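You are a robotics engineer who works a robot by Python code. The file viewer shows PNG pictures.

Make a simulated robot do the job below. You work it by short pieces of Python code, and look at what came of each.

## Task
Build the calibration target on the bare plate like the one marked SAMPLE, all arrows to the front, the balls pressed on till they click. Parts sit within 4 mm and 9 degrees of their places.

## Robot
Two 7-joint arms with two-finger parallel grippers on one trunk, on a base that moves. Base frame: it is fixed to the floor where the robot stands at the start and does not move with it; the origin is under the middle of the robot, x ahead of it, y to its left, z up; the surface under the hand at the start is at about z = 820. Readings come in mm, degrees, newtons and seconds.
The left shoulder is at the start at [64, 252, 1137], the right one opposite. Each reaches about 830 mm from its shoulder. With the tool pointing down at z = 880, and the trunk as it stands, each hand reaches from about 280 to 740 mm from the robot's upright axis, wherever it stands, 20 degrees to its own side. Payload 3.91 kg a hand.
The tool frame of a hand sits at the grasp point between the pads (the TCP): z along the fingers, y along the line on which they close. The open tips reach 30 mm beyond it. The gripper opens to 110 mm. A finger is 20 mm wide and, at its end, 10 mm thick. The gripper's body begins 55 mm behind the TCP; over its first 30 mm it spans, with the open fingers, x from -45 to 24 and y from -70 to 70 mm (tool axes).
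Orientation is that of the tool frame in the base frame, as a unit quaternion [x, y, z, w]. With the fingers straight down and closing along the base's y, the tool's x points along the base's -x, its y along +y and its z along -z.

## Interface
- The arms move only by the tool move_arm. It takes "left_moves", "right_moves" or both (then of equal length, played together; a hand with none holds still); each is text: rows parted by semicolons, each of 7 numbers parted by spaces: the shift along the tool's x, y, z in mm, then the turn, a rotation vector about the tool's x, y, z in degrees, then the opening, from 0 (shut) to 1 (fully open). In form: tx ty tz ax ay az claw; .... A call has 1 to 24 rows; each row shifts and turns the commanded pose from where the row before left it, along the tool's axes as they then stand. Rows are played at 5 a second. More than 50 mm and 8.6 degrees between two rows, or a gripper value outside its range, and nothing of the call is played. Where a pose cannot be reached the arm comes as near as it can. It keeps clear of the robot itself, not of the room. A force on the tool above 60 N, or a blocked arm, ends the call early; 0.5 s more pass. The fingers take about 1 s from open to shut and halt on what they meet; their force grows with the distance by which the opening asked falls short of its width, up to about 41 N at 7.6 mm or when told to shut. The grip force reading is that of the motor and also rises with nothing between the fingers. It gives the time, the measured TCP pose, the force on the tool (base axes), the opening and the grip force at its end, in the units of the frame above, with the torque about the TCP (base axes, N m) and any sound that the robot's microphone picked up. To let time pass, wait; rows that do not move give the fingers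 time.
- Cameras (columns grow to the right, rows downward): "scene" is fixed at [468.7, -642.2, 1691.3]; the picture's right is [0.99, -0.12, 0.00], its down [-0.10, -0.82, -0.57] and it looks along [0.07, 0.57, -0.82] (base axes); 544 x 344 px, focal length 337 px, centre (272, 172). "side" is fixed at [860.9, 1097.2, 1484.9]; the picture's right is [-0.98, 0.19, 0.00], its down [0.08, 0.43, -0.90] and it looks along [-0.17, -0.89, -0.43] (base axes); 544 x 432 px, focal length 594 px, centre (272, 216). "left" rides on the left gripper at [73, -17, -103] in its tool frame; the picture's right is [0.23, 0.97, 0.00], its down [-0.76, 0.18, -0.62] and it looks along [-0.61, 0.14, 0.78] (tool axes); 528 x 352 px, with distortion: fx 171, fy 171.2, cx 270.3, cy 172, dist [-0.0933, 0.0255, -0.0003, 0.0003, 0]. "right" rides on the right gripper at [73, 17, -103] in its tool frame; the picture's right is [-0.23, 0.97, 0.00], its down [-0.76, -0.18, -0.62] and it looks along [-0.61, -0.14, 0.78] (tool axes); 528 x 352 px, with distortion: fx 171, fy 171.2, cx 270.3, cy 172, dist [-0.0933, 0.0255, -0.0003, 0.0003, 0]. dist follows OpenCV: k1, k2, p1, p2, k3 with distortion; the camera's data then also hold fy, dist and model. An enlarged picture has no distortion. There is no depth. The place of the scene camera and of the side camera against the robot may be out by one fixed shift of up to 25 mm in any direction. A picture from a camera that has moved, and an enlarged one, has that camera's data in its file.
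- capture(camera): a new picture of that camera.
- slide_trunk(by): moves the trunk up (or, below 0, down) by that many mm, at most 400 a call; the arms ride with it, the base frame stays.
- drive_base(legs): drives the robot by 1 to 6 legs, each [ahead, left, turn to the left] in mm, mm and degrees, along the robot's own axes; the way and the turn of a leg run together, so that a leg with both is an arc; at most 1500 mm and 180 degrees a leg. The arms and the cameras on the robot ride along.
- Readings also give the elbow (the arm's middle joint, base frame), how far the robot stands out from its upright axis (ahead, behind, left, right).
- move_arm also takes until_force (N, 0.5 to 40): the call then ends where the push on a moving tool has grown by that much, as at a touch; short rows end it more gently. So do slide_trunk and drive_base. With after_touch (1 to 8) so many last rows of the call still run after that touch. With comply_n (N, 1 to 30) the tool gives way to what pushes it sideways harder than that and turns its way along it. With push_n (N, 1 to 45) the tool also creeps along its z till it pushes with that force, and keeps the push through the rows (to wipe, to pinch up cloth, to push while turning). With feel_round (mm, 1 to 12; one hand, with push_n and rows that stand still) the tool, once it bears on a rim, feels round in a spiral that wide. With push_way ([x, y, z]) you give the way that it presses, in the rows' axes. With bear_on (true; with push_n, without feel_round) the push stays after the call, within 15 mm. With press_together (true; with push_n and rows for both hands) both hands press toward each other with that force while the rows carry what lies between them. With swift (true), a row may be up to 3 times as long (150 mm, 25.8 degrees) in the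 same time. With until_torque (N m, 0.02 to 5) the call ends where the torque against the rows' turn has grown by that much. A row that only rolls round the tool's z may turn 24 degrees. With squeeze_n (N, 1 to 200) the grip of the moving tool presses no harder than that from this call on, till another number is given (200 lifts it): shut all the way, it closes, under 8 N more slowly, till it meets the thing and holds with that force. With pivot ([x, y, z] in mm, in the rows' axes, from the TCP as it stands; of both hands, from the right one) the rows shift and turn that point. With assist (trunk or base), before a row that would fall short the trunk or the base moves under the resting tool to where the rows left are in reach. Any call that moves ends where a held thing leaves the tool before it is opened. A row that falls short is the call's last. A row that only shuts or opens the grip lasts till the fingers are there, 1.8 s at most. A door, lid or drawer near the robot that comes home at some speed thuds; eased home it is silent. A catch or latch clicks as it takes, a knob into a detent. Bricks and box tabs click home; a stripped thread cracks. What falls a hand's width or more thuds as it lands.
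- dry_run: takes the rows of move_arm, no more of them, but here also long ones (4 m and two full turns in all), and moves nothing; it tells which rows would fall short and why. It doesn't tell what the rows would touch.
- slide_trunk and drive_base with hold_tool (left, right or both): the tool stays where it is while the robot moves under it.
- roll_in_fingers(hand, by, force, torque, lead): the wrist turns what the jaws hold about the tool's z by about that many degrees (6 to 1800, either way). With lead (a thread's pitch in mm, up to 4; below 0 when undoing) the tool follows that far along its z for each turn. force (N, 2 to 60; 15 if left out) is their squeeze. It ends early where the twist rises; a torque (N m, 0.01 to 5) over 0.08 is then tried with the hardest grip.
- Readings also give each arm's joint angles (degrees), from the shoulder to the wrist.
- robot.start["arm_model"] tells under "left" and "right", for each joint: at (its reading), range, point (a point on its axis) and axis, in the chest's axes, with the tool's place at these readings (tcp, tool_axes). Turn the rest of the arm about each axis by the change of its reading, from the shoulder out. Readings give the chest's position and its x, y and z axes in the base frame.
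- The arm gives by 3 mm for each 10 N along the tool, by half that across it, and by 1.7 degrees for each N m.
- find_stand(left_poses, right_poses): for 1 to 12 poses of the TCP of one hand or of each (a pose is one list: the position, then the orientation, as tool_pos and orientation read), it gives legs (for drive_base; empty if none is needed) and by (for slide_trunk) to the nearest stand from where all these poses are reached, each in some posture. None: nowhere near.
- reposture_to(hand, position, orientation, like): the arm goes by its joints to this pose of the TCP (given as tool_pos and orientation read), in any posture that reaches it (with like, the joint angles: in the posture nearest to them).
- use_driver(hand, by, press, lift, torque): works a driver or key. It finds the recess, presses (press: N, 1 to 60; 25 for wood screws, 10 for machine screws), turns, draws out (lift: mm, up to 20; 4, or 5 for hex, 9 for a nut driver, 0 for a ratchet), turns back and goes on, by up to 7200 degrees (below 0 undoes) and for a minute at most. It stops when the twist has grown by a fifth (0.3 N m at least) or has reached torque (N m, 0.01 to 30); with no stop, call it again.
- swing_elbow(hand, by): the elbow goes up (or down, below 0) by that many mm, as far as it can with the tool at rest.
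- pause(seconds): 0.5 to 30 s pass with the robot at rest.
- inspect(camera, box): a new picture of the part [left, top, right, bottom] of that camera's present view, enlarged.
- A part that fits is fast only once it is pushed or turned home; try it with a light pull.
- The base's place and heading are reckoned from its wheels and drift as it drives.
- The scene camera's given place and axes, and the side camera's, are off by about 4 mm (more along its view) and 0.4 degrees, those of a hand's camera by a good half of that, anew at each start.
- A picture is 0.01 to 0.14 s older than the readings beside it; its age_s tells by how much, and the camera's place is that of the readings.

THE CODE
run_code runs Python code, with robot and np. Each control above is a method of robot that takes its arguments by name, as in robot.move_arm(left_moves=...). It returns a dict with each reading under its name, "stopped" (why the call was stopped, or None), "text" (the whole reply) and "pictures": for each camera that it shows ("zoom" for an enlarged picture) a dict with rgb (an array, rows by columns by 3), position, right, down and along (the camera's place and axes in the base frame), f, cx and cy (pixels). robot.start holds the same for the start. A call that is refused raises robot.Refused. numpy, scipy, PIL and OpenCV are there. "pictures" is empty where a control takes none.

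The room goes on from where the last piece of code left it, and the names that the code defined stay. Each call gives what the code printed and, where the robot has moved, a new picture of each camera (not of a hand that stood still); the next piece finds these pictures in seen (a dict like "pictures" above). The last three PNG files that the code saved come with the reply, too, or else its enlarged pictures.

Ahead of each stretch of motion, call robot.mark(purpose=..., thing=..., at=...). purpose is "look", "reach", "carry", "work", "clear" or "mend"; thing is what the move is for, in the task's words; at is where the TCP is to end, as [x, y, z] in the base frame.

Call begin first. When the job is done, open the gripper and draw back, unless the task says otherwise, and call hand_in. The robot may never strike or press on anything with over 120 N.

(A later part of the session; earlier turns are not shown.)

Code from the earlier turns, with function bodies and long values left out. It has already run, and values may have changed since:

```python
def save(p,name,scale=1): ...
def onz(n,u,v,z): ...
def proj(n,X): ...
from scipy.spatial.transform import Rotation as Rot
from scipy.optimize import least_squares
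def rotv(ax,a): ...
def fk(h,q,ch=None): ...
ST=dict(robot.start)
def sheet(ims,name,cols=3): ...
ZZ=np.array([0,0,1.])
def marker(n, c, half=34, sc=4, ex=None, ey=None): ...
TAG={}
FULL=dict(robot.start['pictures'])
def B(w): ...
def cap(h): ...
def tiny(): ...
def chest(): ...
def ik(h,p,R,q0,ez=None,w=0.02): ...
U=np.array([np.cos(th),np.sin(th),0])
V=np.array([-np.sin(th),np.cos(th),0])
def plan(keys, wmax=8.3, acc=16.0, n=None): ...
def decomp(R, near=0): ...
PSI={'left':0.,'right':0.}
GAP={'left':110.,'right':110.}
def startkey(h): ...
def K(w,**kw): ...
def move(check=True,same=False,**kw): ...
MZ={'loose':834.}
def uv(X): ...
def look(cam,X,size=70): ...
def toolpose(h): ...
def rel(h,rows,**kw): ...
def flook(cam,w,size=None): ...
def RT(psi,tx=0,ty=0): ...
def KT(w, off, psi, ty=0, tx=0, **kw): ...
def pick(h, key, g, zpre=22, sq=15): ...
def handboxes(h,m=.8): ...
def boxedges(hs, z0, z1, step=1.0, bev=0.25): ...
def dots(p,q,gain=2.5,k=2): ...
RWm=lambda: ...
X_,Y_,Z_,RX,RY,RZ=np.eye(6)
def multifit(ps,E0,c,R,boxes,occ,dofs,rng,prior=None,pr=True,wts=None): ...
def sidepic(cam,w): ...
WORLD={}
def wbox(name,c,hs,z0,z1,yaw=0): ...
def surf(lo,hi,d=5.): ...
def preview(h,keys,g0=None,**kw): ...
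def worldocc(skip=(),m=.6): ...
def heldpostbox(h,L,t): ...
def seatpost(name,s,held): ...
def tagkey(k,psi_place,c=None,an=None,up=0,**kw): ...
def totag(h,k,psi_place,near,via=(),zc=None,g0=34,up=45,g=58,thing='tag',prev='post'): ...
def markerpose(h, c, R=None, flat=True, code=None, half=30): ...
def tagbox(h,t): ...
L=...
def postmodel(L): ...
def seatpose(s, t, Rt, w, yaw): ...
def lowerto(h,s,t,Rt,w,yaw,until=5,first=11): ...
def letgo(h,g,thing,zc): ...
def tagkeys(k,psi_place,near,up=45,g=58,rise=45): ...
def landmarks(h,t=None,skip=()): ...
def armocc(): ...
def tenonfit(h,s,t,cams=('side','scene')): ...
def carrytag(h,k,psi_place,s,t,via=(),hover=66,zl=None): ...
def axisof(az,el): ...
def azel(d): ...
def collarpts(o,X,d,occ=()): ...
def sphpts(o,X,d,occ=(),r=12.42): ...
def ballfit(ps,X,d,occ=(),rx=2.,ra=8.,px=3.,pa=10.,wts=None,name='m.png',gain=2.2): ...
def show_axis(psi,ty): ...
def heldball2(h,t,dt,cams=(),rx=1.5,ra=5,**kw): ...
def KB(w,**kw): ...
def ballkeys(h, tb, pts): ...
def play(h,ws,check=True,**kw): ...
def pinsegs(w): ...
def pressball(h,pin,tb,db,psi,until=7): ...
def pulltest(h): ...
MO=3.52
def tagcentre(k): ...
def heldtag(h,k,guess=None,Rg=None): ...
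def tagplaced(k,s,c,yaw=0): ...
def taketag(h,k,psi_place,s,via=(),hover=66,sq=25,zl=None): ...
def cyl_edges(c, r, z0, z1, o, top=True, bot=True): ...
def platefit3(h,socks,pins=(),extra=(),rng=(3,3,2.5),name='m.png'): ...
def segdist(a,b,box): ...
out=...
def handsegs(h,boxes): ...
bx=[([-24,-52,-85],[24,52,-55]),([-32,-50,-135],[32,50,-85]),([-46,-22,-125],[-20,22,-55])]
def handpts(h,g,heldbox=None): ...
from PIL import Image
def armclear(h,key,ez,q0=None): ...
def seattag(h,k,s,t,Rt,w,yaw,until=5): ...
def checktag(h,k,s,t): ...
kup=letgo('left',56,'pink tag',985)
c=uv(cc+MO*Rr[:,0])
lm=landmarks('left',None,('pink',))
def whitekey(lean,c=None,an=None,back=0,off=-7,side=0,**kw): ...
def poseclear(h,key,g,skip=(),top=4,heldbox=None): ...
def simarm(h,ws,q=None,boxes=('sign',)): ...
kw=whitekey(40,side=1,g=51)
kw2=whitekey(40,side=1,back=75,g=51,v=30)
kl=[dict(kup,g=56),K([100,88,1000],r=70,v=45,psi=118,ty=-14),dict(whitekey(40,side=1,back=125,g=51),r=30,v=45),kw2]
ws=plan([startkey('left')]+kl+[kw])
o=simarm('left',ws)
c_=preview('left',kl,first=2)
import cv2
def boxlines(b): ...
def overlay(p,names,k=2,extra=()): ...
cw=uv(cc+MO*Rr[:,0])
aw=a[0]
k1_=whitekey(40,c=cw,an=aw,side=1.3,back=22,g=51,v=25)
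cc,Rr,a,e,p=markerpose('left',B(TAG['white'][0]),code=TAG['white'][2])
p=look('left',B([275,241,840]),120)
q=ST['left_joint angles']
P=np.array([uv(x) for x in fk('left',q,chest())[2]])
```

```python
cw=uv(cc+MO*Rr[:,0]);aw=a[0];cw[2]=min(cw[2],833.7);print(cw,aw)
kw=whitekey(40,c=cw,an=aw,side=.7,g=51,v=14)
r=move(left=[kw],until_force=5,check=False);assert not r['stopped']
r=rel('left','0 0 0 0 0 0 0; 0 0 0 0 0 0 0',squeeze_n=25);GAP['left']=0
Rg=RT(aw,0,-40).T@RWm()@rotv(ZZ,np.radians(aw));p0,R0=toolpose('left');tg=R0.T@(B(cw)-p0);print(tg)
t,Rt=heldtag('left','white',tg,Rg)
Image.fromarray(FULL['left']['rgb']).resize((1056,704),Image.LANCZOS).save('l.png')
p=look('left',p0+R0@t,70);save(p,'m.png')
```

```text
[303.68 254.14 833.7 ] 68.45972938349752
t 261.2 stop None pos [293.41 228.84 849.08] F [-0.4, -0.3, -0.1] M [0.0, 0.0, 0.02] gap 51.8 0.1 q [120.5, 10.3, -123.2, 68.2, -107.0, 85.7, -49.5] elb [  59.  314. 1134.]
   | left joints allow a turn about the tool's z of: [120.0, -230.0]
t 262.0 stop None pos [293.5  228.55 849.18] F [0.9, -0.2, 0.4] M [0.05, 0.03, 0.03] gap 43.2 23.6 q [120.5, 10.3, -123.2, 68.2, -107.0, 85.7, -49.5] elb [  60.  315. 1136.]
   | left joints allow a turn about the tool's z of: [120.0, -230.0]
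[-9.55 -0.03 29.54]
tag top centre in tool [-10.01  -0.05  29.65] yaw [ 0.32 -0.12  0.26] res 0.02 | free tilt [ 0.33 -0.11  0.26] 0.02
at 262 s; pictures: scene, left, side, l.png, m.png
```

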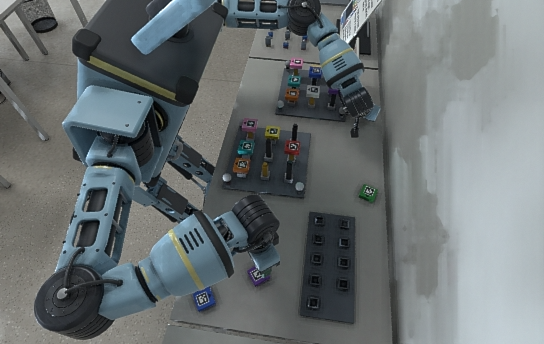

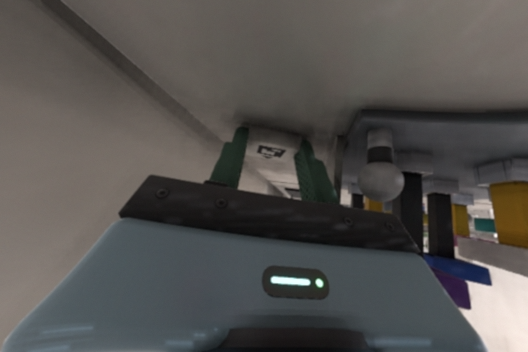

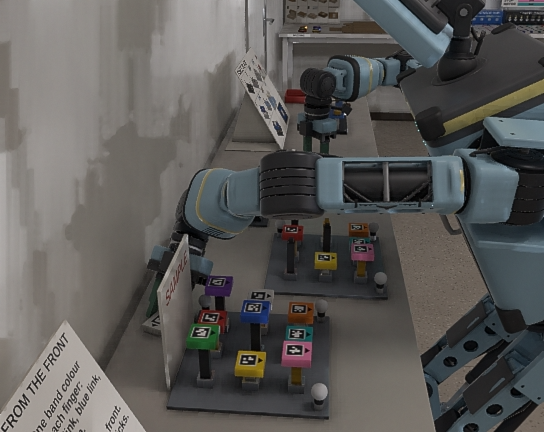

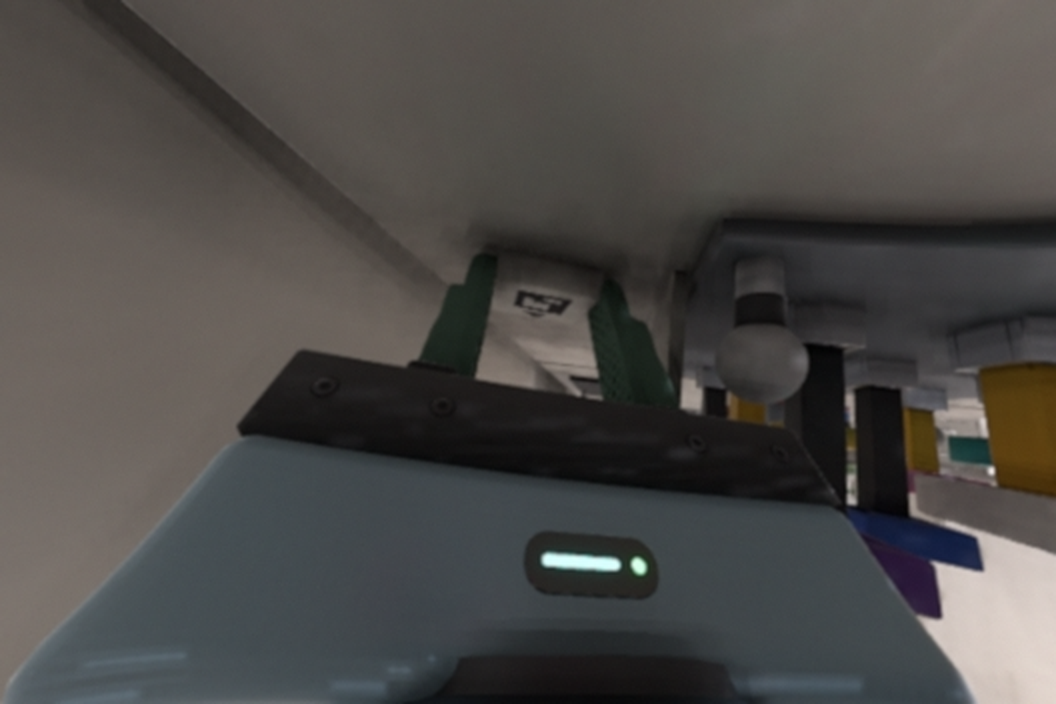

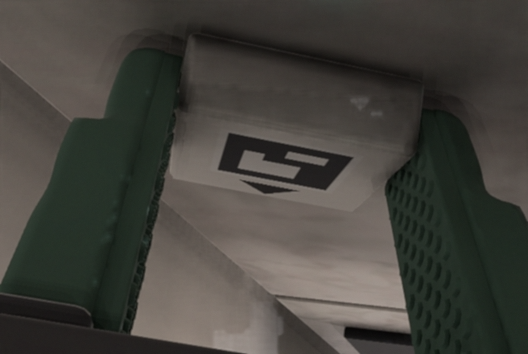

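```python
_handpts=handpts if '_handpts' not in globals() else _handpts
def handpts(h,g,heldbox=None):
    if heldbox is not None and len(heldbox)>2:
        S=_handpts(h,g);S['held']=np.asarray(heldbox);return S
    return _handpts(h,g,heldbox)
HELD=t+surf([-22,-22,-15],[22,22,0],4)@Rt.T
HRT={}
def tagbox(h,t):
    p0,R0=toolpose(h);Rt_=HRT.get(h)
    if Rt_ is None: return (p0+R0@(t+[0,0,7.5]),R0,[22.8,22.8,8.3])
    return (p0+R0@(t+Rt_@[0,0,-7.5]),R0@Rt_,[22.8,22.8,8.3])
HRT['left']=Rt
s=(0,-1);tp,tR=seatpose(s,t,Rt,[0.38,-72],0);psi,tx,ty=decomp(tR,180);print(uv(tp),psi,tx,ty)
k0=startkey('left');R0=toolpose('left')[1]
kh=dict(p=tp+[0,0,9+36],psi=psi,tx=tx,ty=ty,g=0,v=34)
for lean in(40,30,22):
    kl=[dict(k0,p=k0['p']-R0@[0,0,120],r=35,v=32),K([150,30,1020],r=90,v=45,psi=128,ty=-lean),dict(kh,p=kh['p']+[0,0,30],r=35,v=45),kh]
    ws=plan([k0]+kl+[dict(kh,p=tp)]);o=simarm('left',ws);print(lean,max(x[0][5] for x in o),o[-1])
    preview('left',kl+[dict(kh,p=tp+[0,0,12])],heldbox=HELD,skip=('white','table'),gfix=44,top=7);move(left=kl+[dict(kh,p=tp)],check='only')
tiny()
```

```text
[ 27.18 -72.17 918.06] 179.63355703996126 -0.1279577509666939 -40.2556155939835
40 123.0 (array([ 117.,   -6., -102.,   72.,  -48.,   90.,   73.]), array([  55.,  215., 1121.]), array([ 150.,  -73., 1063.]), 211)
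clear 22 rows [(4.9, ('held', 'y2'), 21), (6.6, ('finger', 'sign'), 0), (9.9, ('finger', 'sballb'), 0), (10.3, ('body', 'sballb'), 0), (11.5, ('body', 'sign'), 0), (17.1, ('finger', 'y2'), 21), (21.4, ('finger', 'splate'), 0)]
22 rows: left hand would fall short: row 11, 12, 13 (row 11: the arm would meet the robot's body; short by 6.0 mm and 2.0 degrees; another posture of the arm reaches the last pose; with assist the robot looks for a place from which the rows are in reach)
30 115.0 (array([ 117.,   -6., -102.,   72.,  -48.,   89.,   73.]), array([  55.,  215., 1122.]), array([ 150.,  -73., 1063.]), 211)
clear 22 rows [(4.9, ('held', 'y2'), 21), (6.6, ('finger', 'sign'), 0), (9.9, ('finger', 'sballb'), 0), (10.4, ('body', 'sballb'), 0), (11.5, ('body', 'sign'), 0), (17.1, ('finger', 'y2'), 21), (21.5, ('finger', 'splate'), 0)]
22 rows: every row is in reach
22 110.0 (array([ 117.,   -6., -102.,   72.,  -48.,   89.,   73.]), array([  55.,  215., 1122.]), array([ 150.,  -73., 1063.]), 211)
clear 22 rows [(4.9, ('held', 'y2'), 21), (6.6, ('finger', 'sign'), 0), (9.9, ('finger', 'sballb'), 2), (10.5, ('body', 'sballb'), 0), (11.6, ('body', 'sign'), 0), (17.1, ('finger', 'y2'), 21), (21.5, ('finger', 'splate'), 0)]
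23 rows: every row is in reach
at 262 s; pictures: scene, side, none.png
```

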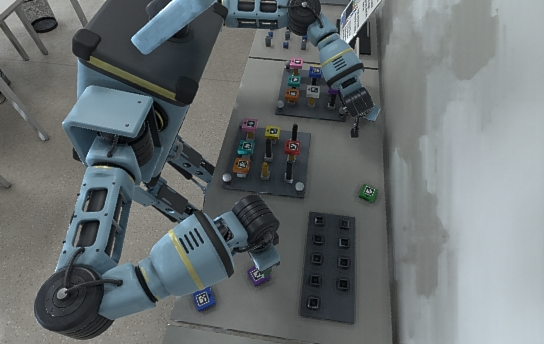

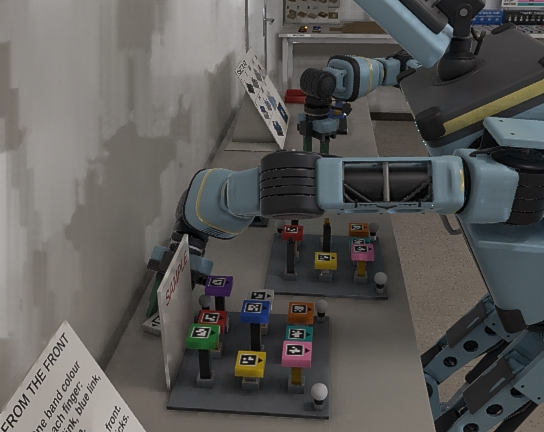

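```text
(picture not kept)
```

```python
robot.mark(purpose='carry',thing='white tag',at=tp.tolist())
r=move(left=kl);assert not r['stopped']
del WORLD['white']
t,Rt=heldtag('left','white',t,Rt);HRT['left']=Rt
lm=landmarks('left',t,('white',));print({a_:(b-TAG[a_][0]).round(2).tolist() for a_,b in lm.items()})
Image.fromarray(FULL['left']['rgb']).resize((1056,704),Image.LANCZOS).save('l.png')
p=flook('side',[0,-72,920],150);save(p,'a.png')
p=flook('scene',[0,-72,920],150);save(p,'b.png')
```

```text
t 264.3 stop stopped in row 10 (left hand): the held thing left the tool; the commanded pose is now the measured one pos [217.8  102.17 973.48] F [0.6, 0.9, 0.4] M [-0.02, -0.02, 0.0] gap 20.4 0.0 q [131.8, -1.0, -114.2, 66.0, -79.5, 104.1, -25.4] elb [  53.  248. 1204.]
   | left joints allow a turn about the tool's z of: [140.0, -200.0]
   | stopped in row 10 (left hand): the held thing left the tool; the commanded pose is now the measured one
Traceback (most recent call last):
  File "code127", line 2, in <module>
    r=move(left=kl);assert not r['stopped']
                           ^^^^^^^^^^^^^^^^
AssertionError
at 265 s; pictures: scene, left, side
```

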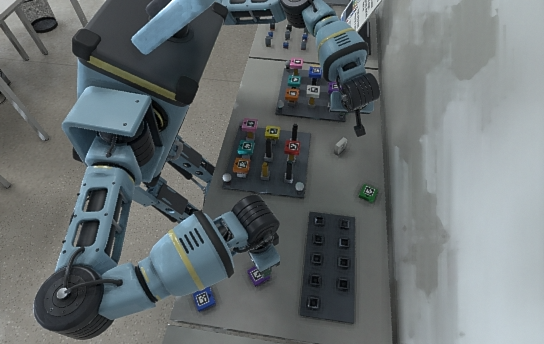

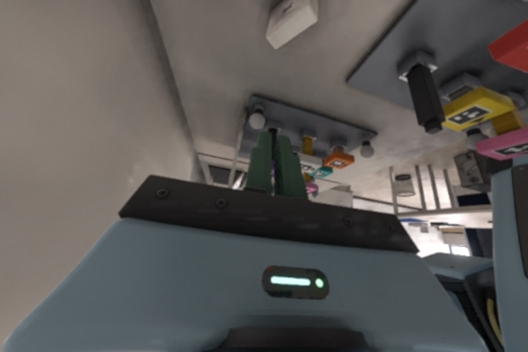

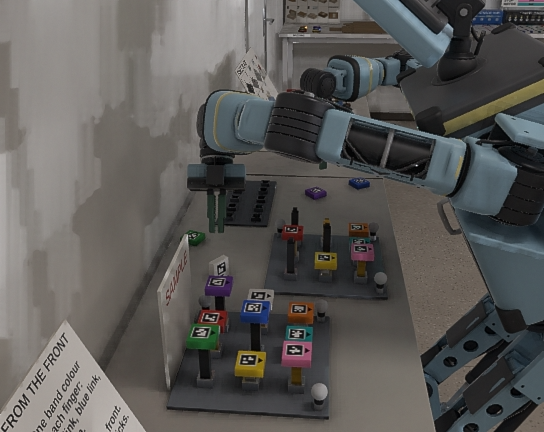

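```python
HRT.pop('left');PSI['left']=decomp(toolpose('left')[1],90)[0];GAP['left']=0
print(decomp(toolpose('left')[1],90),uv(toolpose('left')[0]),r['text'])
p=flook('side',[230,80,840],150);save(p,'a.png')
p=flook('scene',[230,80,840],150);save(p,'b.png')
cap('left');p=look('left',B([230,80,835]),130);save(p,'c.png')
```

```text
[ 94.44  -0.11 -32.16] [216.06 101.9  974.81] clock: 264.3
left_tool_pos: [764.2, 37.6, 975.6]
left_orientation: [-0.605, 0.746, 0.177, 0.215]
left_contact_force: [0.6, 0.9, 0.4]
left_moment: [-0.02, -0.02, 0.0]
left_finger_gap: 20.4
left_finger_force: 0.0
left_joint angles: [131.8, -1.0, -114.2, 66.0, -79.5, 104.1, -25.4]
left_elbow: [646.3, 223.4, 1206.0]
right_tool_pos: [458.1, -365.1, 941.7]
right_orientation: [-0.192, 0.981, -0.001, 0.002]
right_contact_force: [-0.8, -0.9, -0.4]
right_moment: [-0.01, 0.03, -0.04]
right_finger_gap: 57.6
right_finger_force: 0.0
right_joint angles: [111.7, 85.7, -84.6, 127.6, 89.6, -90.1, 3.9]
right_elbow: [166.7, -473.2, 1132.3]
left joints allow a turn about the tool's z of: [140.0, -200.0]
trunk travel left (down, up): [-398.0, 117.0]
robot x, y, heading: [210.4, 117.5, -15.8]
stands out: [615.0, 292.0, 316.0, 649.0]
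chest position: [257.2, 104.6, 1142.5]
chest axes: [[0.8561, -0.2421, -0.4565], [0.2719, 0.9623, -0.0004], [0.4394, -0.1238, 0.8897]]
stopped in row 10 (left hand): the held thing left the tool; the commanded pose is now the measured one
at 265 s; pictures: a.png, b.png, c.png
```

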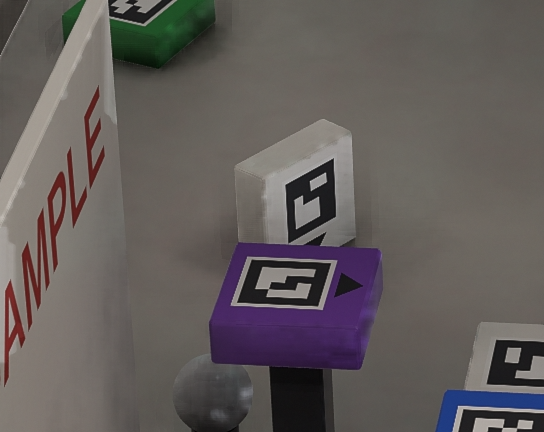

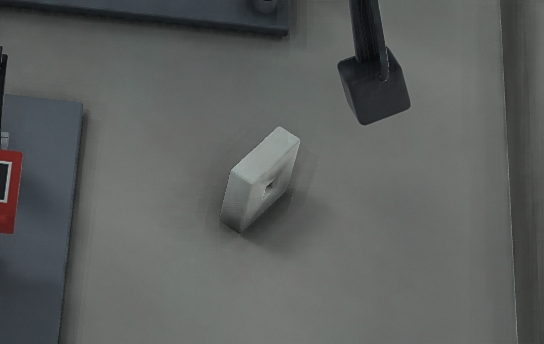

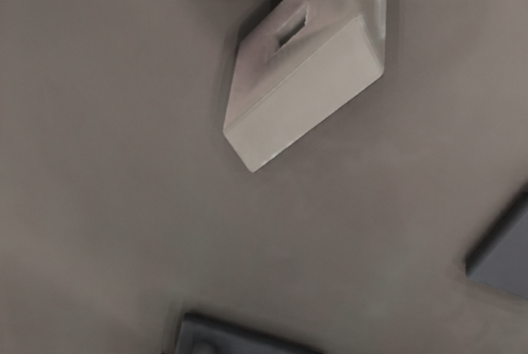

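```python
pa=flook('side',[215,80,840],110);pb=flook('scene',[215,80,840],110)
# top corner nearest the side camera etc: rough place from the scene picture
p=flook('scene',[230,80,840],150)
for q in[(279,127),(300,140),(250,183),(231,170)]: print(uv(onz(p,*q,B([0,0,862.5])[2])))
```

```text
[229.    92.73 862.5 ]
[240.44  85.09 862.5 ]
[214.74  50.91 862.5 ]
[204.43  58.42 862.5 ]
at 265 s; pictures: 994_zoom.png, 995_zoom.png, 996_zoom.png
```

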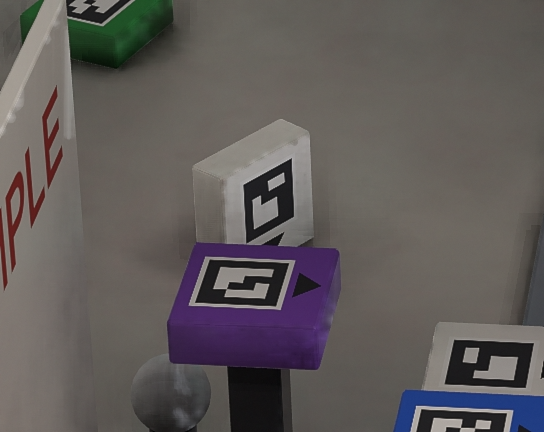

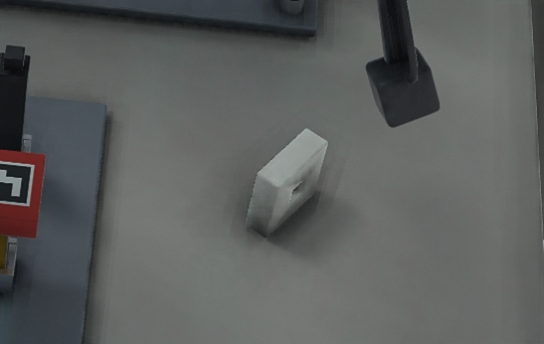

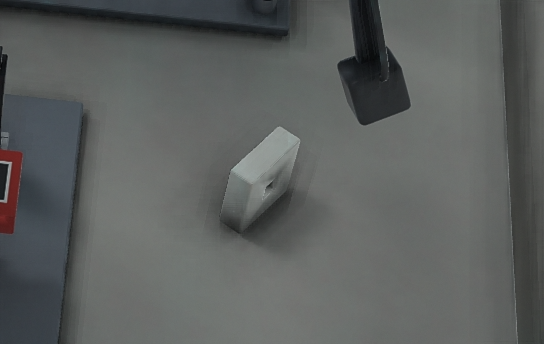

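```python
c0=B([222.2,71.8,818.5]);Rn=RWm()@rotv(ZZ,np.radians(143.7))   # x = marker normal
E=boxedges((7.5,22),0,44,step=1.5,bev=.5);E=E[E[:,2]>2]
ps=[look('left',c0+[0,0,25],90),pa,pb]
cc,Rr,qs,x=multifit(ps,E,c0,Rn,[([0,0,22],[7.5,22,22])],worldocc(('white',),1),[X_,Y_,RZ],[4,4,4])
cw=uv(cc)+[0,0,22];nw=143.7+x[2];print(cw,nw)
sheet([dots(p,q,1.5,1)[:340,:520] for p,q in zip(ps,qs)],'m.png',2)
wbox('white',cw,(7.5,22),818.5,862.5,nw)
def edgekey(lean,c=None,n=None,back=0,deep=15,**kw):
    # hand leaning to the marker's side, camera on top; tips 'deep' beyond the tag's middle
    c=cw if c is None else c;n=nw if n is None else n
    return KT(c,[0,0,30-deep+back],n,lean,**kw)
for lean in(40,45,50):
    k=edgekey(lean,g=58);print(lean,RWm().T@RT(k['psi'],0,k['ty'])[:,2],uv(k['p']),poseclear('left',k,58,skip=('white',),top=5))
    for ez in(1150,1200,1250):
        q,e,pts=ik('left',k['p'],RT(k['psi'],0,k['ty']),[120,10,-120,110,-60,40,0],ez);P=np.array([uv(x) for x in pts])
        d=sorted((round(segdist(P[3],P[5],b)),n) for n,b in WORLD.items())[:3];print('  ',q.round(0),round(e,1),P[3].round(0),P[5].round(0),d)
```

```text
fit [ 0.01 -0.06  2.11] scores [0.44, 0.52, 0.64] [99, 109, 126]
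[222.23  71.85 840.5 ] 145.8066521216106
40 [ 0.53 -0.36 -0.77] [214.26  77.27 851.99] [(4.1, 'finger', 'table'), (28.9, 'wrist', 'k2'), (33.2, 'body', 'k2'), (45.1, 'body', 'plate'), (48.4, 'body', 'table')]
   [ 123.   26. -121.  107. -139.   40.   76.] 0.1 [  37.  405. 1148.] [113. 146. 998.] [(109, 'k2'), (122, 'S_purple'), (127, 'S_white')]
   [ 133.   19. -134.  107. -144.   33.   92.] 0.1 [  43.  370. 1198.] [113. 146. 998.] [(109, 'k2'), (125, 'S_purple'), (131, 'S_white')]
   [ 141.    9. -147.  107. -156.   26.  117.] 0.5 [  40.  318. 1244.] [113. 145. 998.] [(109, 'k2'), (126, 'S_purple'), (131, 'S_white')]
45 [ 0.58 -0.4  -0.71] [213.46  77.81 851.11] [(4.3, 'finger', 'table'), (27.0, 'wrist', 'k2'), (28.1, 'body', 'k2'), (37.8, 'body', 'plate'), (41.1, 'body', 'table')]
   [ 123.   27. -124.  109. -151.   39.   86.] 0.1 [  36.  407. 1148.] [102. 153. 986.] [(102, 'k2'), (114, 'S_white'), (116, 'S_purple')]
   [ 133.   19. -137.  109. -158.   34.  105.] 0.1 [  43.  370. 1198.] [102. 153. 986.] [(102, 'k2'), (117, 'S_white'), (119, 'S_purple')]
   [ 140.   11. -146.  109. -164.   30.  122.] 4.0 [  42.  328. 1234.] [104. 150. 990.] [(103, 'k2'), (122, 'S_white'), (123, 'S_purple')]
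50 [ 0.63 -0.43 -0.64] [212.73  78.31 850.14] [(4.7, 'finger', 'table'), (23.6, 'body', 'k2'), (26.2, 'wrist', 'k2'), (30.8, 'body', 'plate'), (31.0, 'wrist', 'S_white')]
   [ 124.   27. -127.  111. -164.   40.   98.] 0.1 [  36.  408. 1148.] [ 92. 160. 972.] [(98, 'k2'), (101, 'S_white'), (112, 'S_purple')]
   [ 131.   21. -136.  110. -164.   37.  108.] 5.9 [  42.  379. 1185.] [ 95. 156. 979.] [(99, 'k2'), (110, 'S_white'), (117, 'S_purple')]
   [ 136.   15. -142.  110. -164.   35.  116.] 12.3 [  44.  349. 1216.] [ 97. 151. 985.] [(99, 'k2'), (119, 'S_white'), (124, 'S_purple')]
at 265 s; pictures: m.png
```

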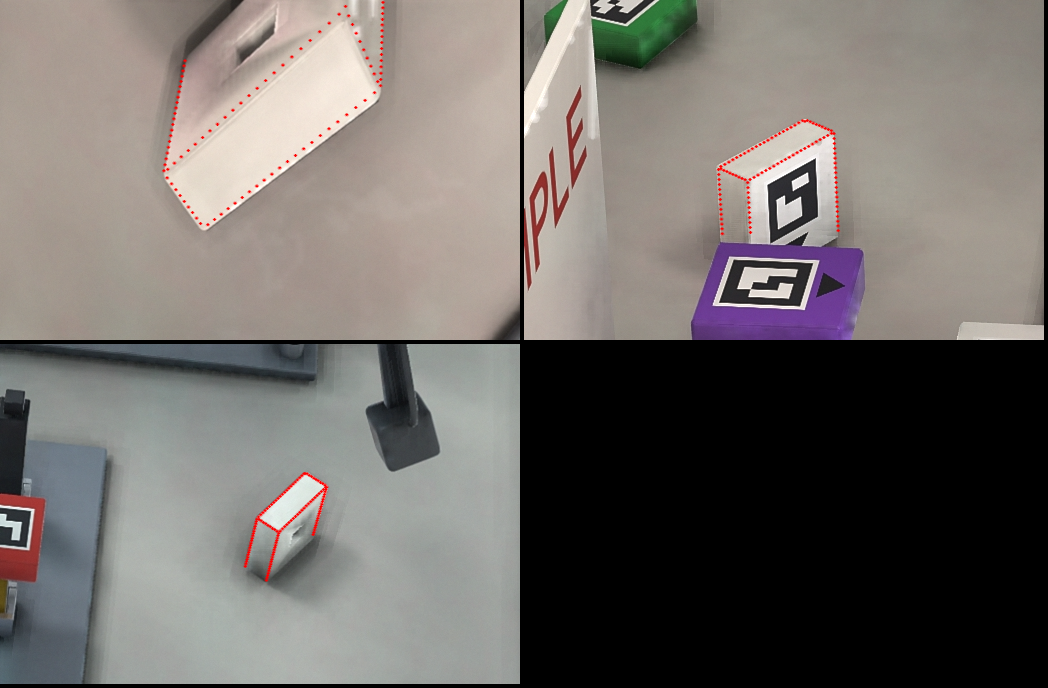

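```python
ke=edgekey(45,deep=13,g=60);kh=edgekey(45,deep=13,back=42,g=60,v=28)
kl=[dict(edgekey(45,deep=13,back=85,g=60),r=25,v=45),kh]
ws=plan([startkey('left')]+kl+[ke]);o=simarm('left',ws)
for x in o[::2]+o[-1:]: print(x)
preview('left',kl+[ke],top=7);move(left=kl+[ke],check='only')
# the placing
Rtag=RWm()@np.array([[0,0,-1.],[-np.sin(np.radians(nw)),np.cos(np.radians(nw)),0],[np.cos(np.radians(nw)),np.sin(np.radians(nw)),0]]).T;print(np.linalg.det(Rtag))
Re=RT(ke['psi'],0,ke['ty']);Rt=Re.T@Rtag;t=Re.T@(B(cw)+7.5*Rtag[:,2]-ke['p']);print(t)
tp,tR=seatpose((0,-1),t,Rt,[.38,-72],0);psi,tx,ty=decomp(tR,180);print(uv(tp),psi,tx,ty)
HELD=t+surf([-22,-22,-15],[22,22,0],4)@Rt.T
print(poseclear('left',dict(p=tp,psi=psi,tx=tx,ty=ty),56,skip=('white','y2'),top=7,heldbox=HELD));tiny()
```

```text
(array([ 132.,    0., -114.,   67.,  -79.,  103.,  -24.]), array([  54.,  253., 1204.]), array([ 225.,    6., 1136.]), 220)
(array([ 131.,    6., -111.,   72.,  -77.,   98.,  -17.]), array([  55.,  285., 1203.]), array([ 224.,   34., 1142.]), 207)
(array([ 130.,   15., -107.,   82.,  -76.,   87.,   -6.]), array([  51.,  336., 1197.]), array([ 211.,   78., 1144.]), 190)
(array([ 129.,   23., -105.,   93.,  -80.,   75.,    5.]), array([  39.,  386., 1189.]), array([ 186.,  119., 1136.]), 174)
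(array([ 128.,   31., -106.,  105.,  -90.,   62.,   20.]), array([  23.,  428., 1179.]), array([ 149.,  154., 1118.]), 165)
(array([ 126.,   37., -108.,  116., -109.,   51.,   42.]), array([   7.,  459., 1165.]), array([ 106.,  177., 1090.]), 170)
(array([ 119.,   41., -107.,  124., -139.,   51.,   67.]), array([  -3.,  476., 1131.]), array([  63.,  185., 1053.]), 191)
(array([ 113.,   36., -107.,  115., -146.,   49.,   70.]), array([  12.,  451., 1100.]), array([  84.,  166., 1008.]), 170)
(array([ 111.,   33., -108.,  110., -147.,   46.,   69.]), array([  20.,  434., 1088.]), array([101., 154., 987.]), 158)
(array([ 111.,   33., -108.,  110., -147.,   46.,   69.]), array([  20.,  434., 1088.]), array([101., 154., 987.]), 158)
clear 17 rows [(5.7, ('finger', 'table'), 16), (8.0, ('finger', 'white'), 16), (17.6, ('body', 'k2'), 14), (28.0, ('wrist', 'k2'), 16), (33.2, ('finger', 'k2'), 13), (38.6, ('body', 'plate'), 16), (41.8, ('wrist', 'S_white'), 16)]
17 rows: every row is in reach
1.0
[-5.3  0.  11.7]
[ 12.4  -72.   906.42] 180.0 -2.9614554026762094e-14 -44.99998594116062
[(11.8, 'body', 'k1'), (18.0, 'finger', 'k3'), (18.4, 'finger', 'red'), (25.8, 'finger', 'k1'), (27.8, 'body', 'red'), (29.6, 'held', 'orange'), (30.2, 'camera', 'k1')]
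at 265 s; pictures: scene, side, none.png
```

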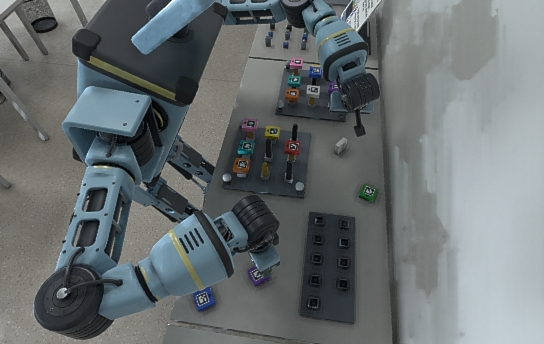

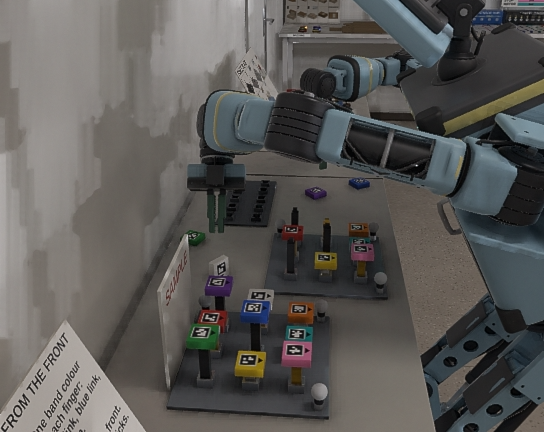

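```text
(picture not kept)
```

```python
kv=edgekey(45,deep=13,back=60,g=60);kv=dict(kv,p=kv['p']+[0,0,28],r=25,v=45);kh=edgekey(45,deep=13,back=36,g=60,v=26)
kl=[kv,kh];c_=preview('left',kl,top=5);assert c_>7
robot.mark(purpose='mend',thing='white tag',at=ke['p'].tolist())
r=move(left=kl)
c0=B(cw-[0,0,22]);Rn=RWm()@rotv(ZZ,np.radians(nw))
Rtag=RWm()@np.array([[0,0,-1.],[-np.sin(np.radians(nw)),np.cos(np.radians(nw)),0],[np.cos(np.radians(nw)),np.sin(np.radians(nw)),0]]).T
def mpose6(h,c,R,code,half=26):
    p=look(h,c,62);i,Q=marker(p,c,half=half,ex=R[:,0],ey=R[:,1])
    if i!=code: save(p,'m.png');raise RuntimeError('marker %s'%i)
    s=MZ['ms']/2;M=np.array([[s,s,0],[s,-s,0],[-s,-s,0],[-s,s,0]])
    def pose_(x): return c+x[:3],R@Rot.from_rotvec(np.radians(x[3:])).as_matrix()
    def f(x):
        cc,Rr=pose_(x);return (proj(p,cc+M@Rr.T)-Q).ravel()
    r=least_squares(f,np.zeros(6));cc,Rr=pose_(r.x);return cc,Rr,r.x[3:],np.abs(r.fun).max(),p
cc,Rr,a,e,p=mpose6('left',B(cw)+7.5*Rtag[:,2]-MO*Rtag[:,0],Rtag,TAG['white'][2]);save(p,'m.png')
print(uv(cc+MO*Rr[:,0]-7.5*Rr[:,2]),a,e,RWm().T@Rr[:,2])
```

```text
clear 16 rows [(8.3, ('finger', 'white'), 15), (17.7, ('body', 'k2'), 15), (31.2, ('finger', 'table'), 15), (40.5, ('finger', 'k2'), 14), (47.7, ('body', 'S_purple'), 15)]
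t 268.9 stop None pos [191.77  92.47 878.68] F [-0.4, 0.9, -0.5] M [0.02, 0.01, 0.01] gap 60.1 0.0 q [111.2, 36.7, -105.6, 116.1, -145.7, 49.7, 68.1] elb [   9.  456. 1098.]
   | left joints allow a turn about the tool's z of: [290.0, -170.0]
[223.43  70.73 839.21] [1.19 0.18 0.05] 0.04802225012571171 [-0.82  0.58 -0.  ]
at 269 s; pictures: scene, left, side, m.png
```

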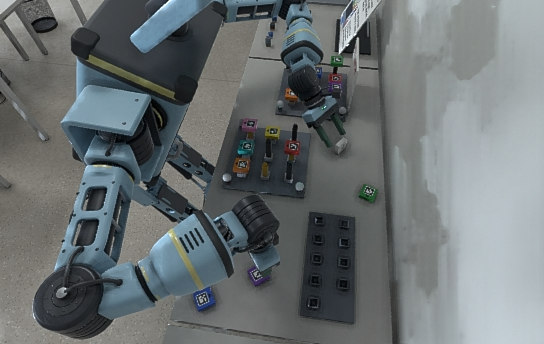

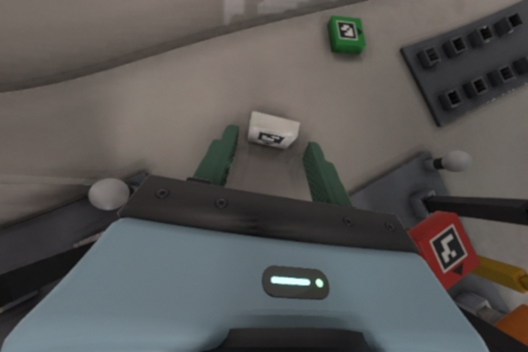

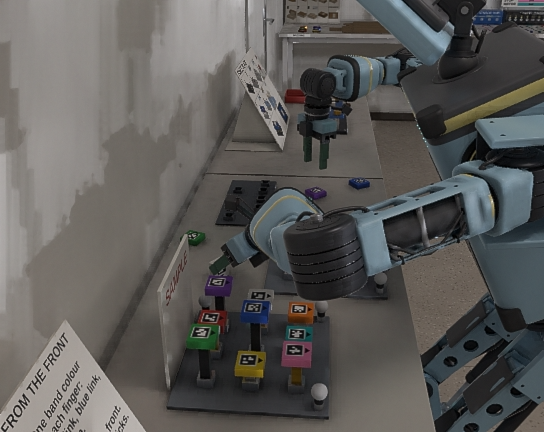

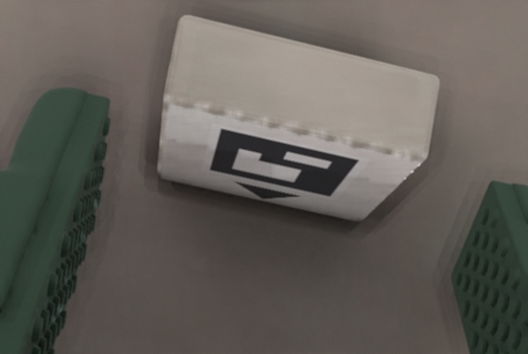

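```python
cw=uv(cc+MO*Rr[:,0]-7.5*Rr[:,2]);n_=RWm().T@Rr[:,2];nw=np.degrees(np.arctan2(n_[1],n_[0]));print(cw,nw)
ke=edgekey(45,deep=14.5,g=60)
r=pick('left',ke,58,zpre=18,sq=36);assert not r['stopped']
p0,R0=toolpose('left');cc,Rr,a,e,p=mpose6('left',cc,Rr,TAG['white'][2]);save(p,'m.png')
t=R0.T@(cc+MO*Rr[:,0]-p0);Rt=R0.T@Rr;print(t,a,e);HRT['left']=Rt
HELD=t+surf([-22,-22,-15],[22,22,0],4)@Rt.T
s=(0,-1);tp,tR=seatpose(s,t,Rt,[0.38,-72],0);psi,tx,ty=decomp(tR,180);print(uv(tp),psi,tx,ty)
k0=startkey('left');kh=dict(p=tp+[0,0,9+32],psi=psi,tx=tx,ty=ty,g=0,v=30)
kl=[dict(k0,p=k0['p']+[0,0,50],r=30,v=28),K([170,30,1000],r=80,v=40,psi=162,ty=8),dict(kh,p=kh['p']+[0,0,45],r=35,v=40),kh]
ws=plan([k0]+kl+[dict(kh,p=tp)]);o=simarm('left',ws)
for x in o[::3]+o[-1:]: print(x)
preview('left',kl+[dict(kh,p=tp+[0,0,12])],heldbox=HELD,skip=('white','table'),gfix=44,top=7);move(left=kl+[dict(kh,p=tp)],check='only');
```

```text
[223.43  70.73 839.21] 144.61927441448776
t 271.0 stop None pos [215.16  77.78 850.48] F [-0.8, -0.1, 0.0] M [0.02, -0.02, 0.03] gap 43.2 32.3 q [108.2, 32.7, -105.6, 108.0, -145.6, 45.5, 65.5] elb [  18.  437. 1083.]
   | left joints allow a turn about the tool's z of: [290.0, -180.0]
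[-5.38 -0.18  9.82] [-0.11  0.    0.14] 0.028343468237153502
[ 11.15 -72.18 904.97] 179.99616945816177 0.016162921257260685 -45.36782638968274
(array([ 109.,   33., -105.,  109., -145.,   46.,   65.]), array([  16.,  435., 1085.]), array([105., 155., 992.]), 156)
(array([ 120.,   29., -104.,  110., -124.,   57.,   63.]), array([  30.,  415., 1144.]), array([ 108.,  124., 1077.]), 178)
(array([128.,  17., -99.,  99., -93.,  75.,  61.]), array([  47.,  350., 1190.]), array([ 129.,   55., 1156.]), 226)
(array([128.,   6., -95.,  86., -72.,  90.,  65.]), array([  54.,  288., 1195.]), array([ 146.,   -7., 1184.]), 245)
(array([122.,  -1., -93.,  76., -55.,  98.,  73.]), array([  56.,  243., 1164.]), array([ 154.,  -50., 1158.]), 232)
(array([114.,  -5., -93.,  74., -47.,  96.,  79.]), array([  54.,  222., 1117.]), array([ 146.,  -72., 1096.]), 211)
(array([109.,  -6., -97.,  71., -51.,  93.,  75.]), array([  51.,  217., 1086.]), array([ 146.,  -72., 1038.]), 200)
(array([109.,  -6., -97.,  71., -51.,  93.,  75.]), array([  51.,  217., 1086.]), array([ 146.,  -72., 1038.]), 200)
clear 18 rows [(4.9, ('held', 'y2'), 17), (13.8, ('finger', 'y2'), 17), (22.0, ('body', 'k1'), 17), (24.2, ('finger', 'k3'), 17), (28.0, ('finger', 'red'), 17), (28.1, ('finger', 'k1'), 17), (28.6, ('body', 'k2'), 0)]
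19 rows: every row is in reach
at 271 s; pictures: scene, left, side, m.png
```

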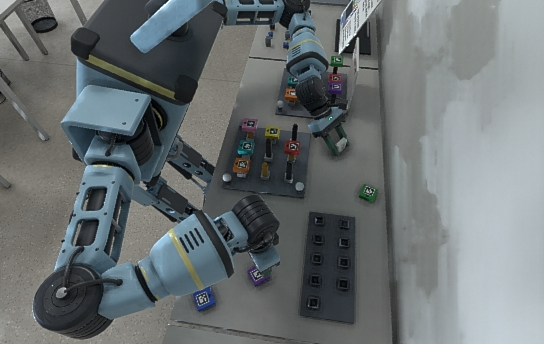

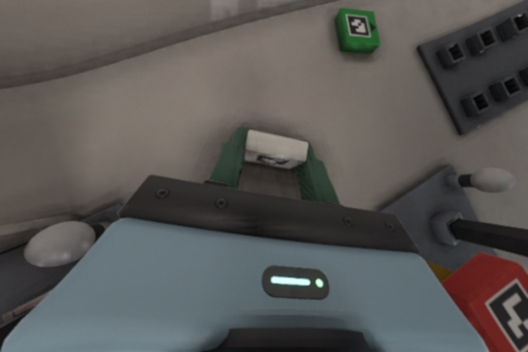

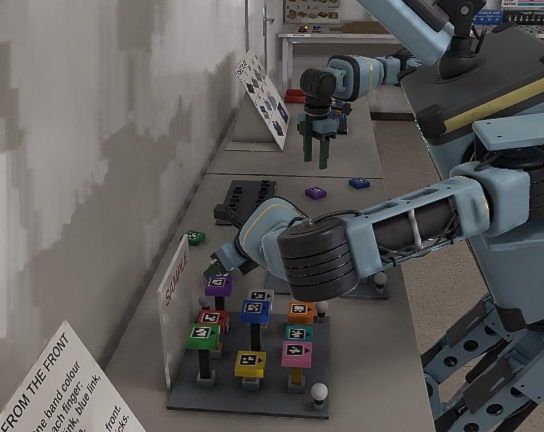

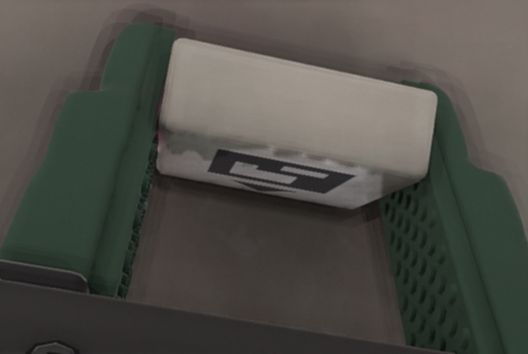

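```python
robot.mark(purpose='carry',thing='white tag',at=tp.tolist())
r=move(left=kl);assert not r['stopped']
del WORLD['white']
t,Rt=heldtag('left','white',t,Rt);HRT['left']=Rt
lm=landmarks('left',t,('white',));print({a_:(b-TAG[a_][0]).round(2).tolist() for a_,b in lm.items()})
Image.fromarray(FULL['left']['rgb']).resize((1056,704),Image.LANCZOS).save('l.png')
p=flook('side',[0,-72,920],150);save(p,'a.png')
p=flook('scene',[0,-72,920],150);save(p,'b.png')
```

```text
t 274.8 stop None pos [ 11.77 -70.29 945.28] F [-0.4, -0.9, -0.3] M [-0.03, -0.01, -0.01] gap 43.2 32.2 q [113.4, -4.8, -94.7, 73.5, -47.9, 94.8, 77.9] elb [  55.  223. 1106.]
   | left joints allow a turn about the tool's z of: [260.0, -110.0]
tag top centre in tool [-5.3  -0.18  9.9 ] yaw [-0.01  0.05 -0.02] res 0.04 | free tilt [ 0.    0.05 -0.03] 0.03
{'orange': [0.26, 0.23, -0.16], 'pink': [-1.52, 1.13, -0.42], 'yellow': [0.11, -0.04, 0.4]}
at 275 s; pictures: scene, left, side, l.png, a.png, b.png
```

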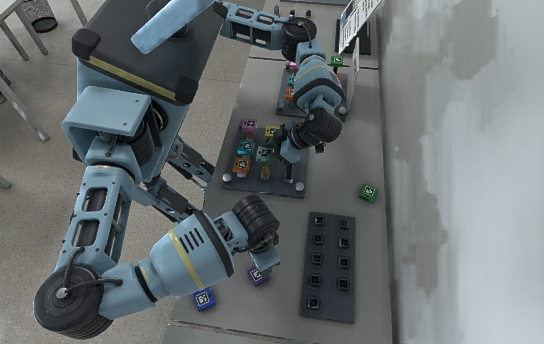

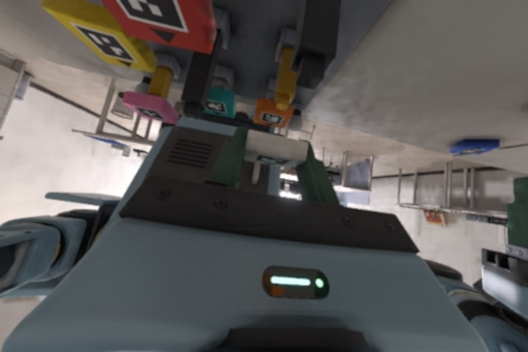

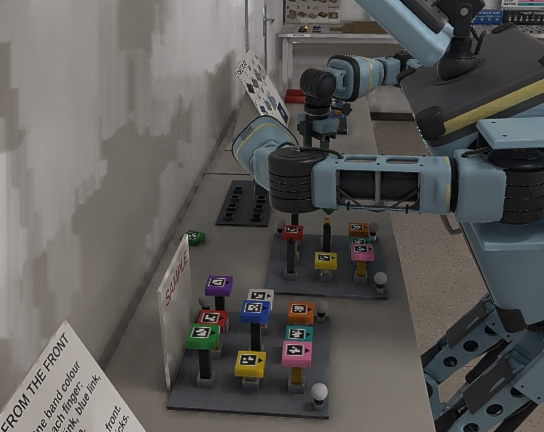

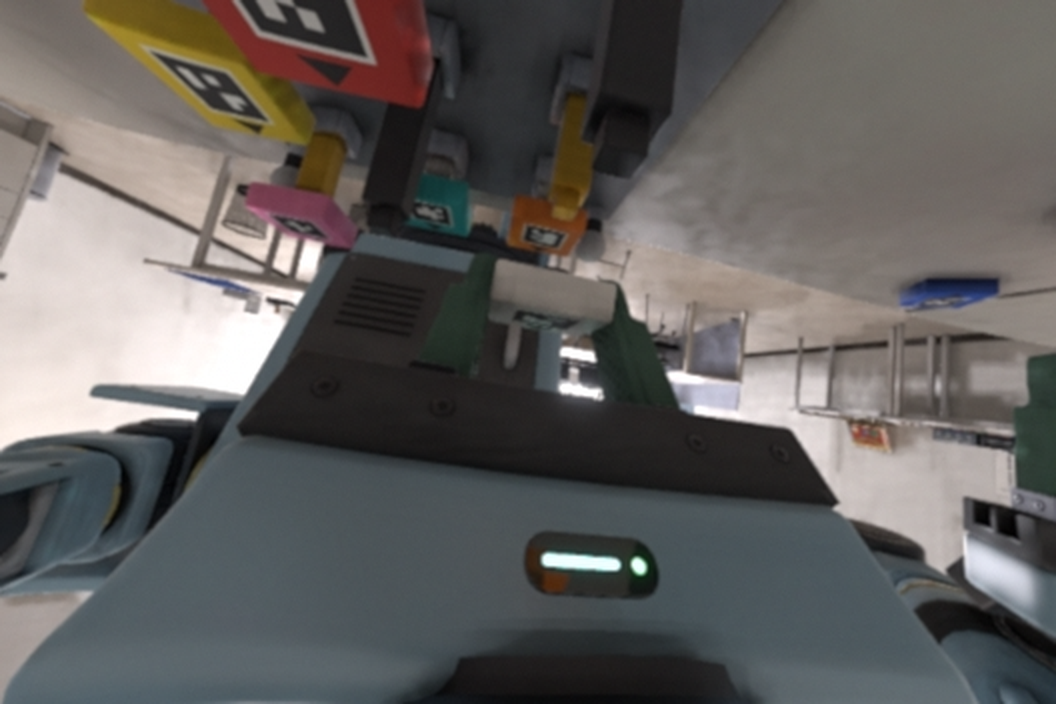

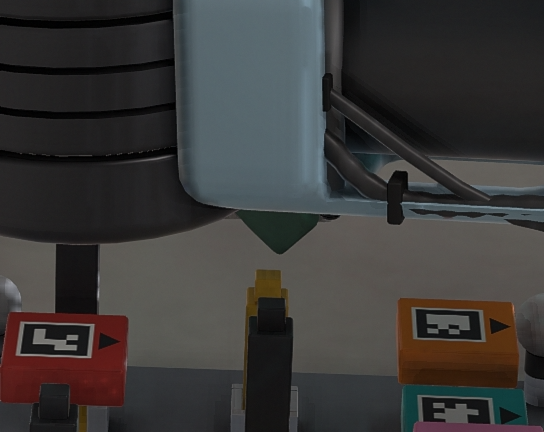

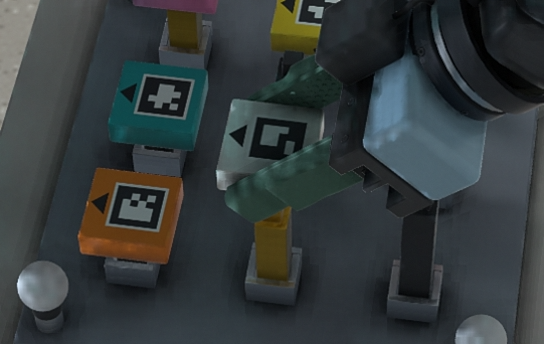

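```python
p0,R0=toolpose('left');print('tag by arm',uv(p0+R0@t))
w,yaw,_=tenonfit('left',s,t,cams=());print('hand only',w,yaw)
im1=np.array(Image.open('m.png'))
# scene camera: marker of the held tag, of its neighbours, and the post
p=flook('scene',[-20,-60,900])
def markxy(p,k,X,z):
    i,Q=marker(p,X,half=26,ex=U,ey=V);P=np.array([uv(onz(p,*q,B([0,0,z])[2])) for q in Q]);return i==TAG[k][2],P.mean(0)
cm=p0+R0@t-MO*(R0@Rt)[:,0];print('white marker by arm',uv(cm),'scene',markxy(p,'white',cm,uv(cm)[2]))
for k in('orange','teal'): print(k,TAG[k][0],markxy(p,k,B(TAG[k][0]),877.9))
L=60;E,bx=postmodel(L);E=E[E[:,2]>L-22];c=B([0,-72,826]);out=[]
for cam in('scene','side'):
    pp=sidepic(cam,uv(c)+[0,0,L]);occ=[tagbox('left',t)]+worldocc(('y2',))+handboxes('left')
    cc,Rr,qs,x=multifit([pp],E,c,RWm(),bx,occ,[X_,Y_],[1.5,1.5],prior=[1,.4]);im=dots(pp,qs[0],1.8,4);m=(proj(pp,c+[0,0,L])*4).astype(int);out.append(im[max(0,m[1]-180):m[1]+180,max(0,m[0]-170):m[0]+170])
sheet([im1[:360,:340,:3]]+out,'m.png',3)
```

```text
tag by arm [  0.42 -70.64 943.56]
fit [-0.42 -0.33 -0.01] scores [0.66] [143]
hand only [ -0.42 -72.33 826.  ] -0.00670218250558538
Traceback (most recent call last):
  File "code135", line 8, in <module>
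    cm=p0+R0@t-MO*(R0@Rt)[:,0];print('white marker by arm',uv(cm),'scene',markxy(p,'white',cm,uv(cm)[2]))
                                                                          ~~~~~~^^^^^^^^^^^^^^^^^^^^^^^^
  File "code135", line 7, in markxy
    i,Q=marker(p,X,half=26,ex=U,ey=V);P=np.array([uv(onz(p,*q,B([0,0,z])[2])) for q in Q]);return i==TAG[k][2],P.mean(0)
                                                                                       ^
TypeError: 'NoneType' object is not iterable
at 275 s; pictures: m.png
```

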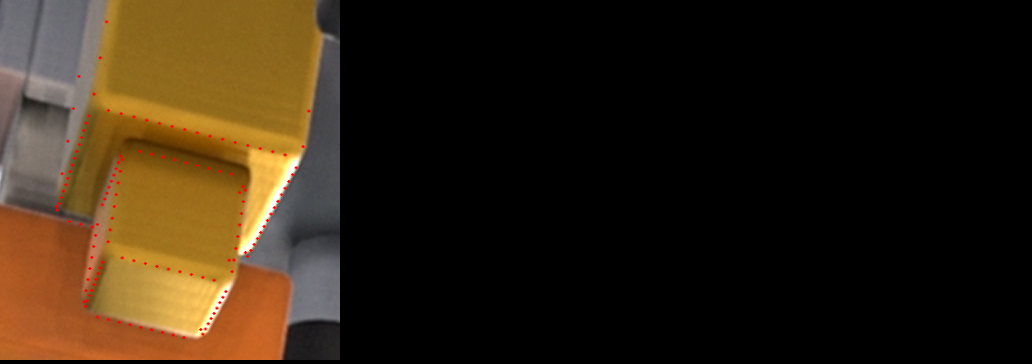

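```python
def sqedges(cx,h,z,n=14):
    C=[np.array([cx+sx*h,sy*h,z]) for sx,sy in((-1,-1),(1,-1),(1,1),(-1,1))];E=[]
    for i in range(4):
        a,b=C[i],C[(i+1)%4]
        for f in np.linspace(.08,.92,n): E.append(np.r_[a+(b-a)*f,(b-a)/np.linalg.norm(b-a)])
    return np.array(E)
EM=sqedges(-MO,MZ['ms']/2,0.05)
def markfit(p,c,R,occ,name=None):
    cc,Rr,qs,x=multifit([p],EM,c,R,[],occ,[X_,Y_],[2.5,2.5]);return uv(cc),qs[0]
pp=flook('scene',[-20,-60,900]);out=[]
cW,q=markfit(pp,p0+R0@t,R0@Rt,handboxes('left',0));print('white by scene',cW,'by arm',uv(p0+R0@t));Q=[q]
for k in('orange','teal'):
    c_,q=markfit(pp,B(tagcentre(k)),RWm()@rotv(ZZ,np.pi),[]);print(k,c_,tagcentre(k));Q.append(q)
L=60;E,bx=postmodel(L);E=E[E[:,2]>L-30];c=B([0,-72.3,826])
occ=[tagbox('left',t)]+worldocc(('y2',))+handboxes('left')
cc,Rr,qs,x=multifit([pp],E,c,RWm(),bx,occ,[X_,Y_],[1.5,1.5],prior=[1,.4]);print('post by scene',uv(cc));Q.append(qs[0])
e=boxedges((12.7,12.7),826,842,step=1.6);cc,Rr,qs,x=multifit([pp],e,B([0,-72,0]),RWm(),[([0,0,834],[12.7,12.7,8])],worldocc(('sock0-1',)),[X_,Y_],[2,2]);print('socket by scene',uv(cc));Q.append(qs[0])
Image.fromarray(dots(pp,np.concatenate(Q),1.5,2)).save('a.png')
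pp=sidepic('side',[0,-72,886]);cc,Rr,qs,x=multifit([pp],E,c,RWm(),bx,occ,[X_],[1.5]);print('post by side',uv(cc))
Image.fromarray(dots(pp,qs[0],1.8,2)).save('b.png')
```

```text
fit [0.53 0.82] scores [0.99] [43]
white by scene [ -0.11 -71.45 943.56] by arm [  0.42 -70.64 943.56]
fit [-0.43  0.38] scores [1.02] [56]
orange [-70.93 -72.   877.84] [-71.36 -71.61 877.84]
fit [-0.32 -0.25] scores [1.02] [56]
teal [-71.02  -0.82 877.88] [-71.34  -1.07 877.88]
fit [ 0.33 -0.82] scores [0.68] [47]
post by scene [  0.33 -73.12 826.  ]
fit [-0.02  0.53] scores [0.72] [108]
socket by scene [ -0.02 -71.47   0.  ]
fit [0.33] scores [0.74] [92]
post by side [  0.33 -72.3  826.  ]
at 275 s; pictures: a.png, b.png
```

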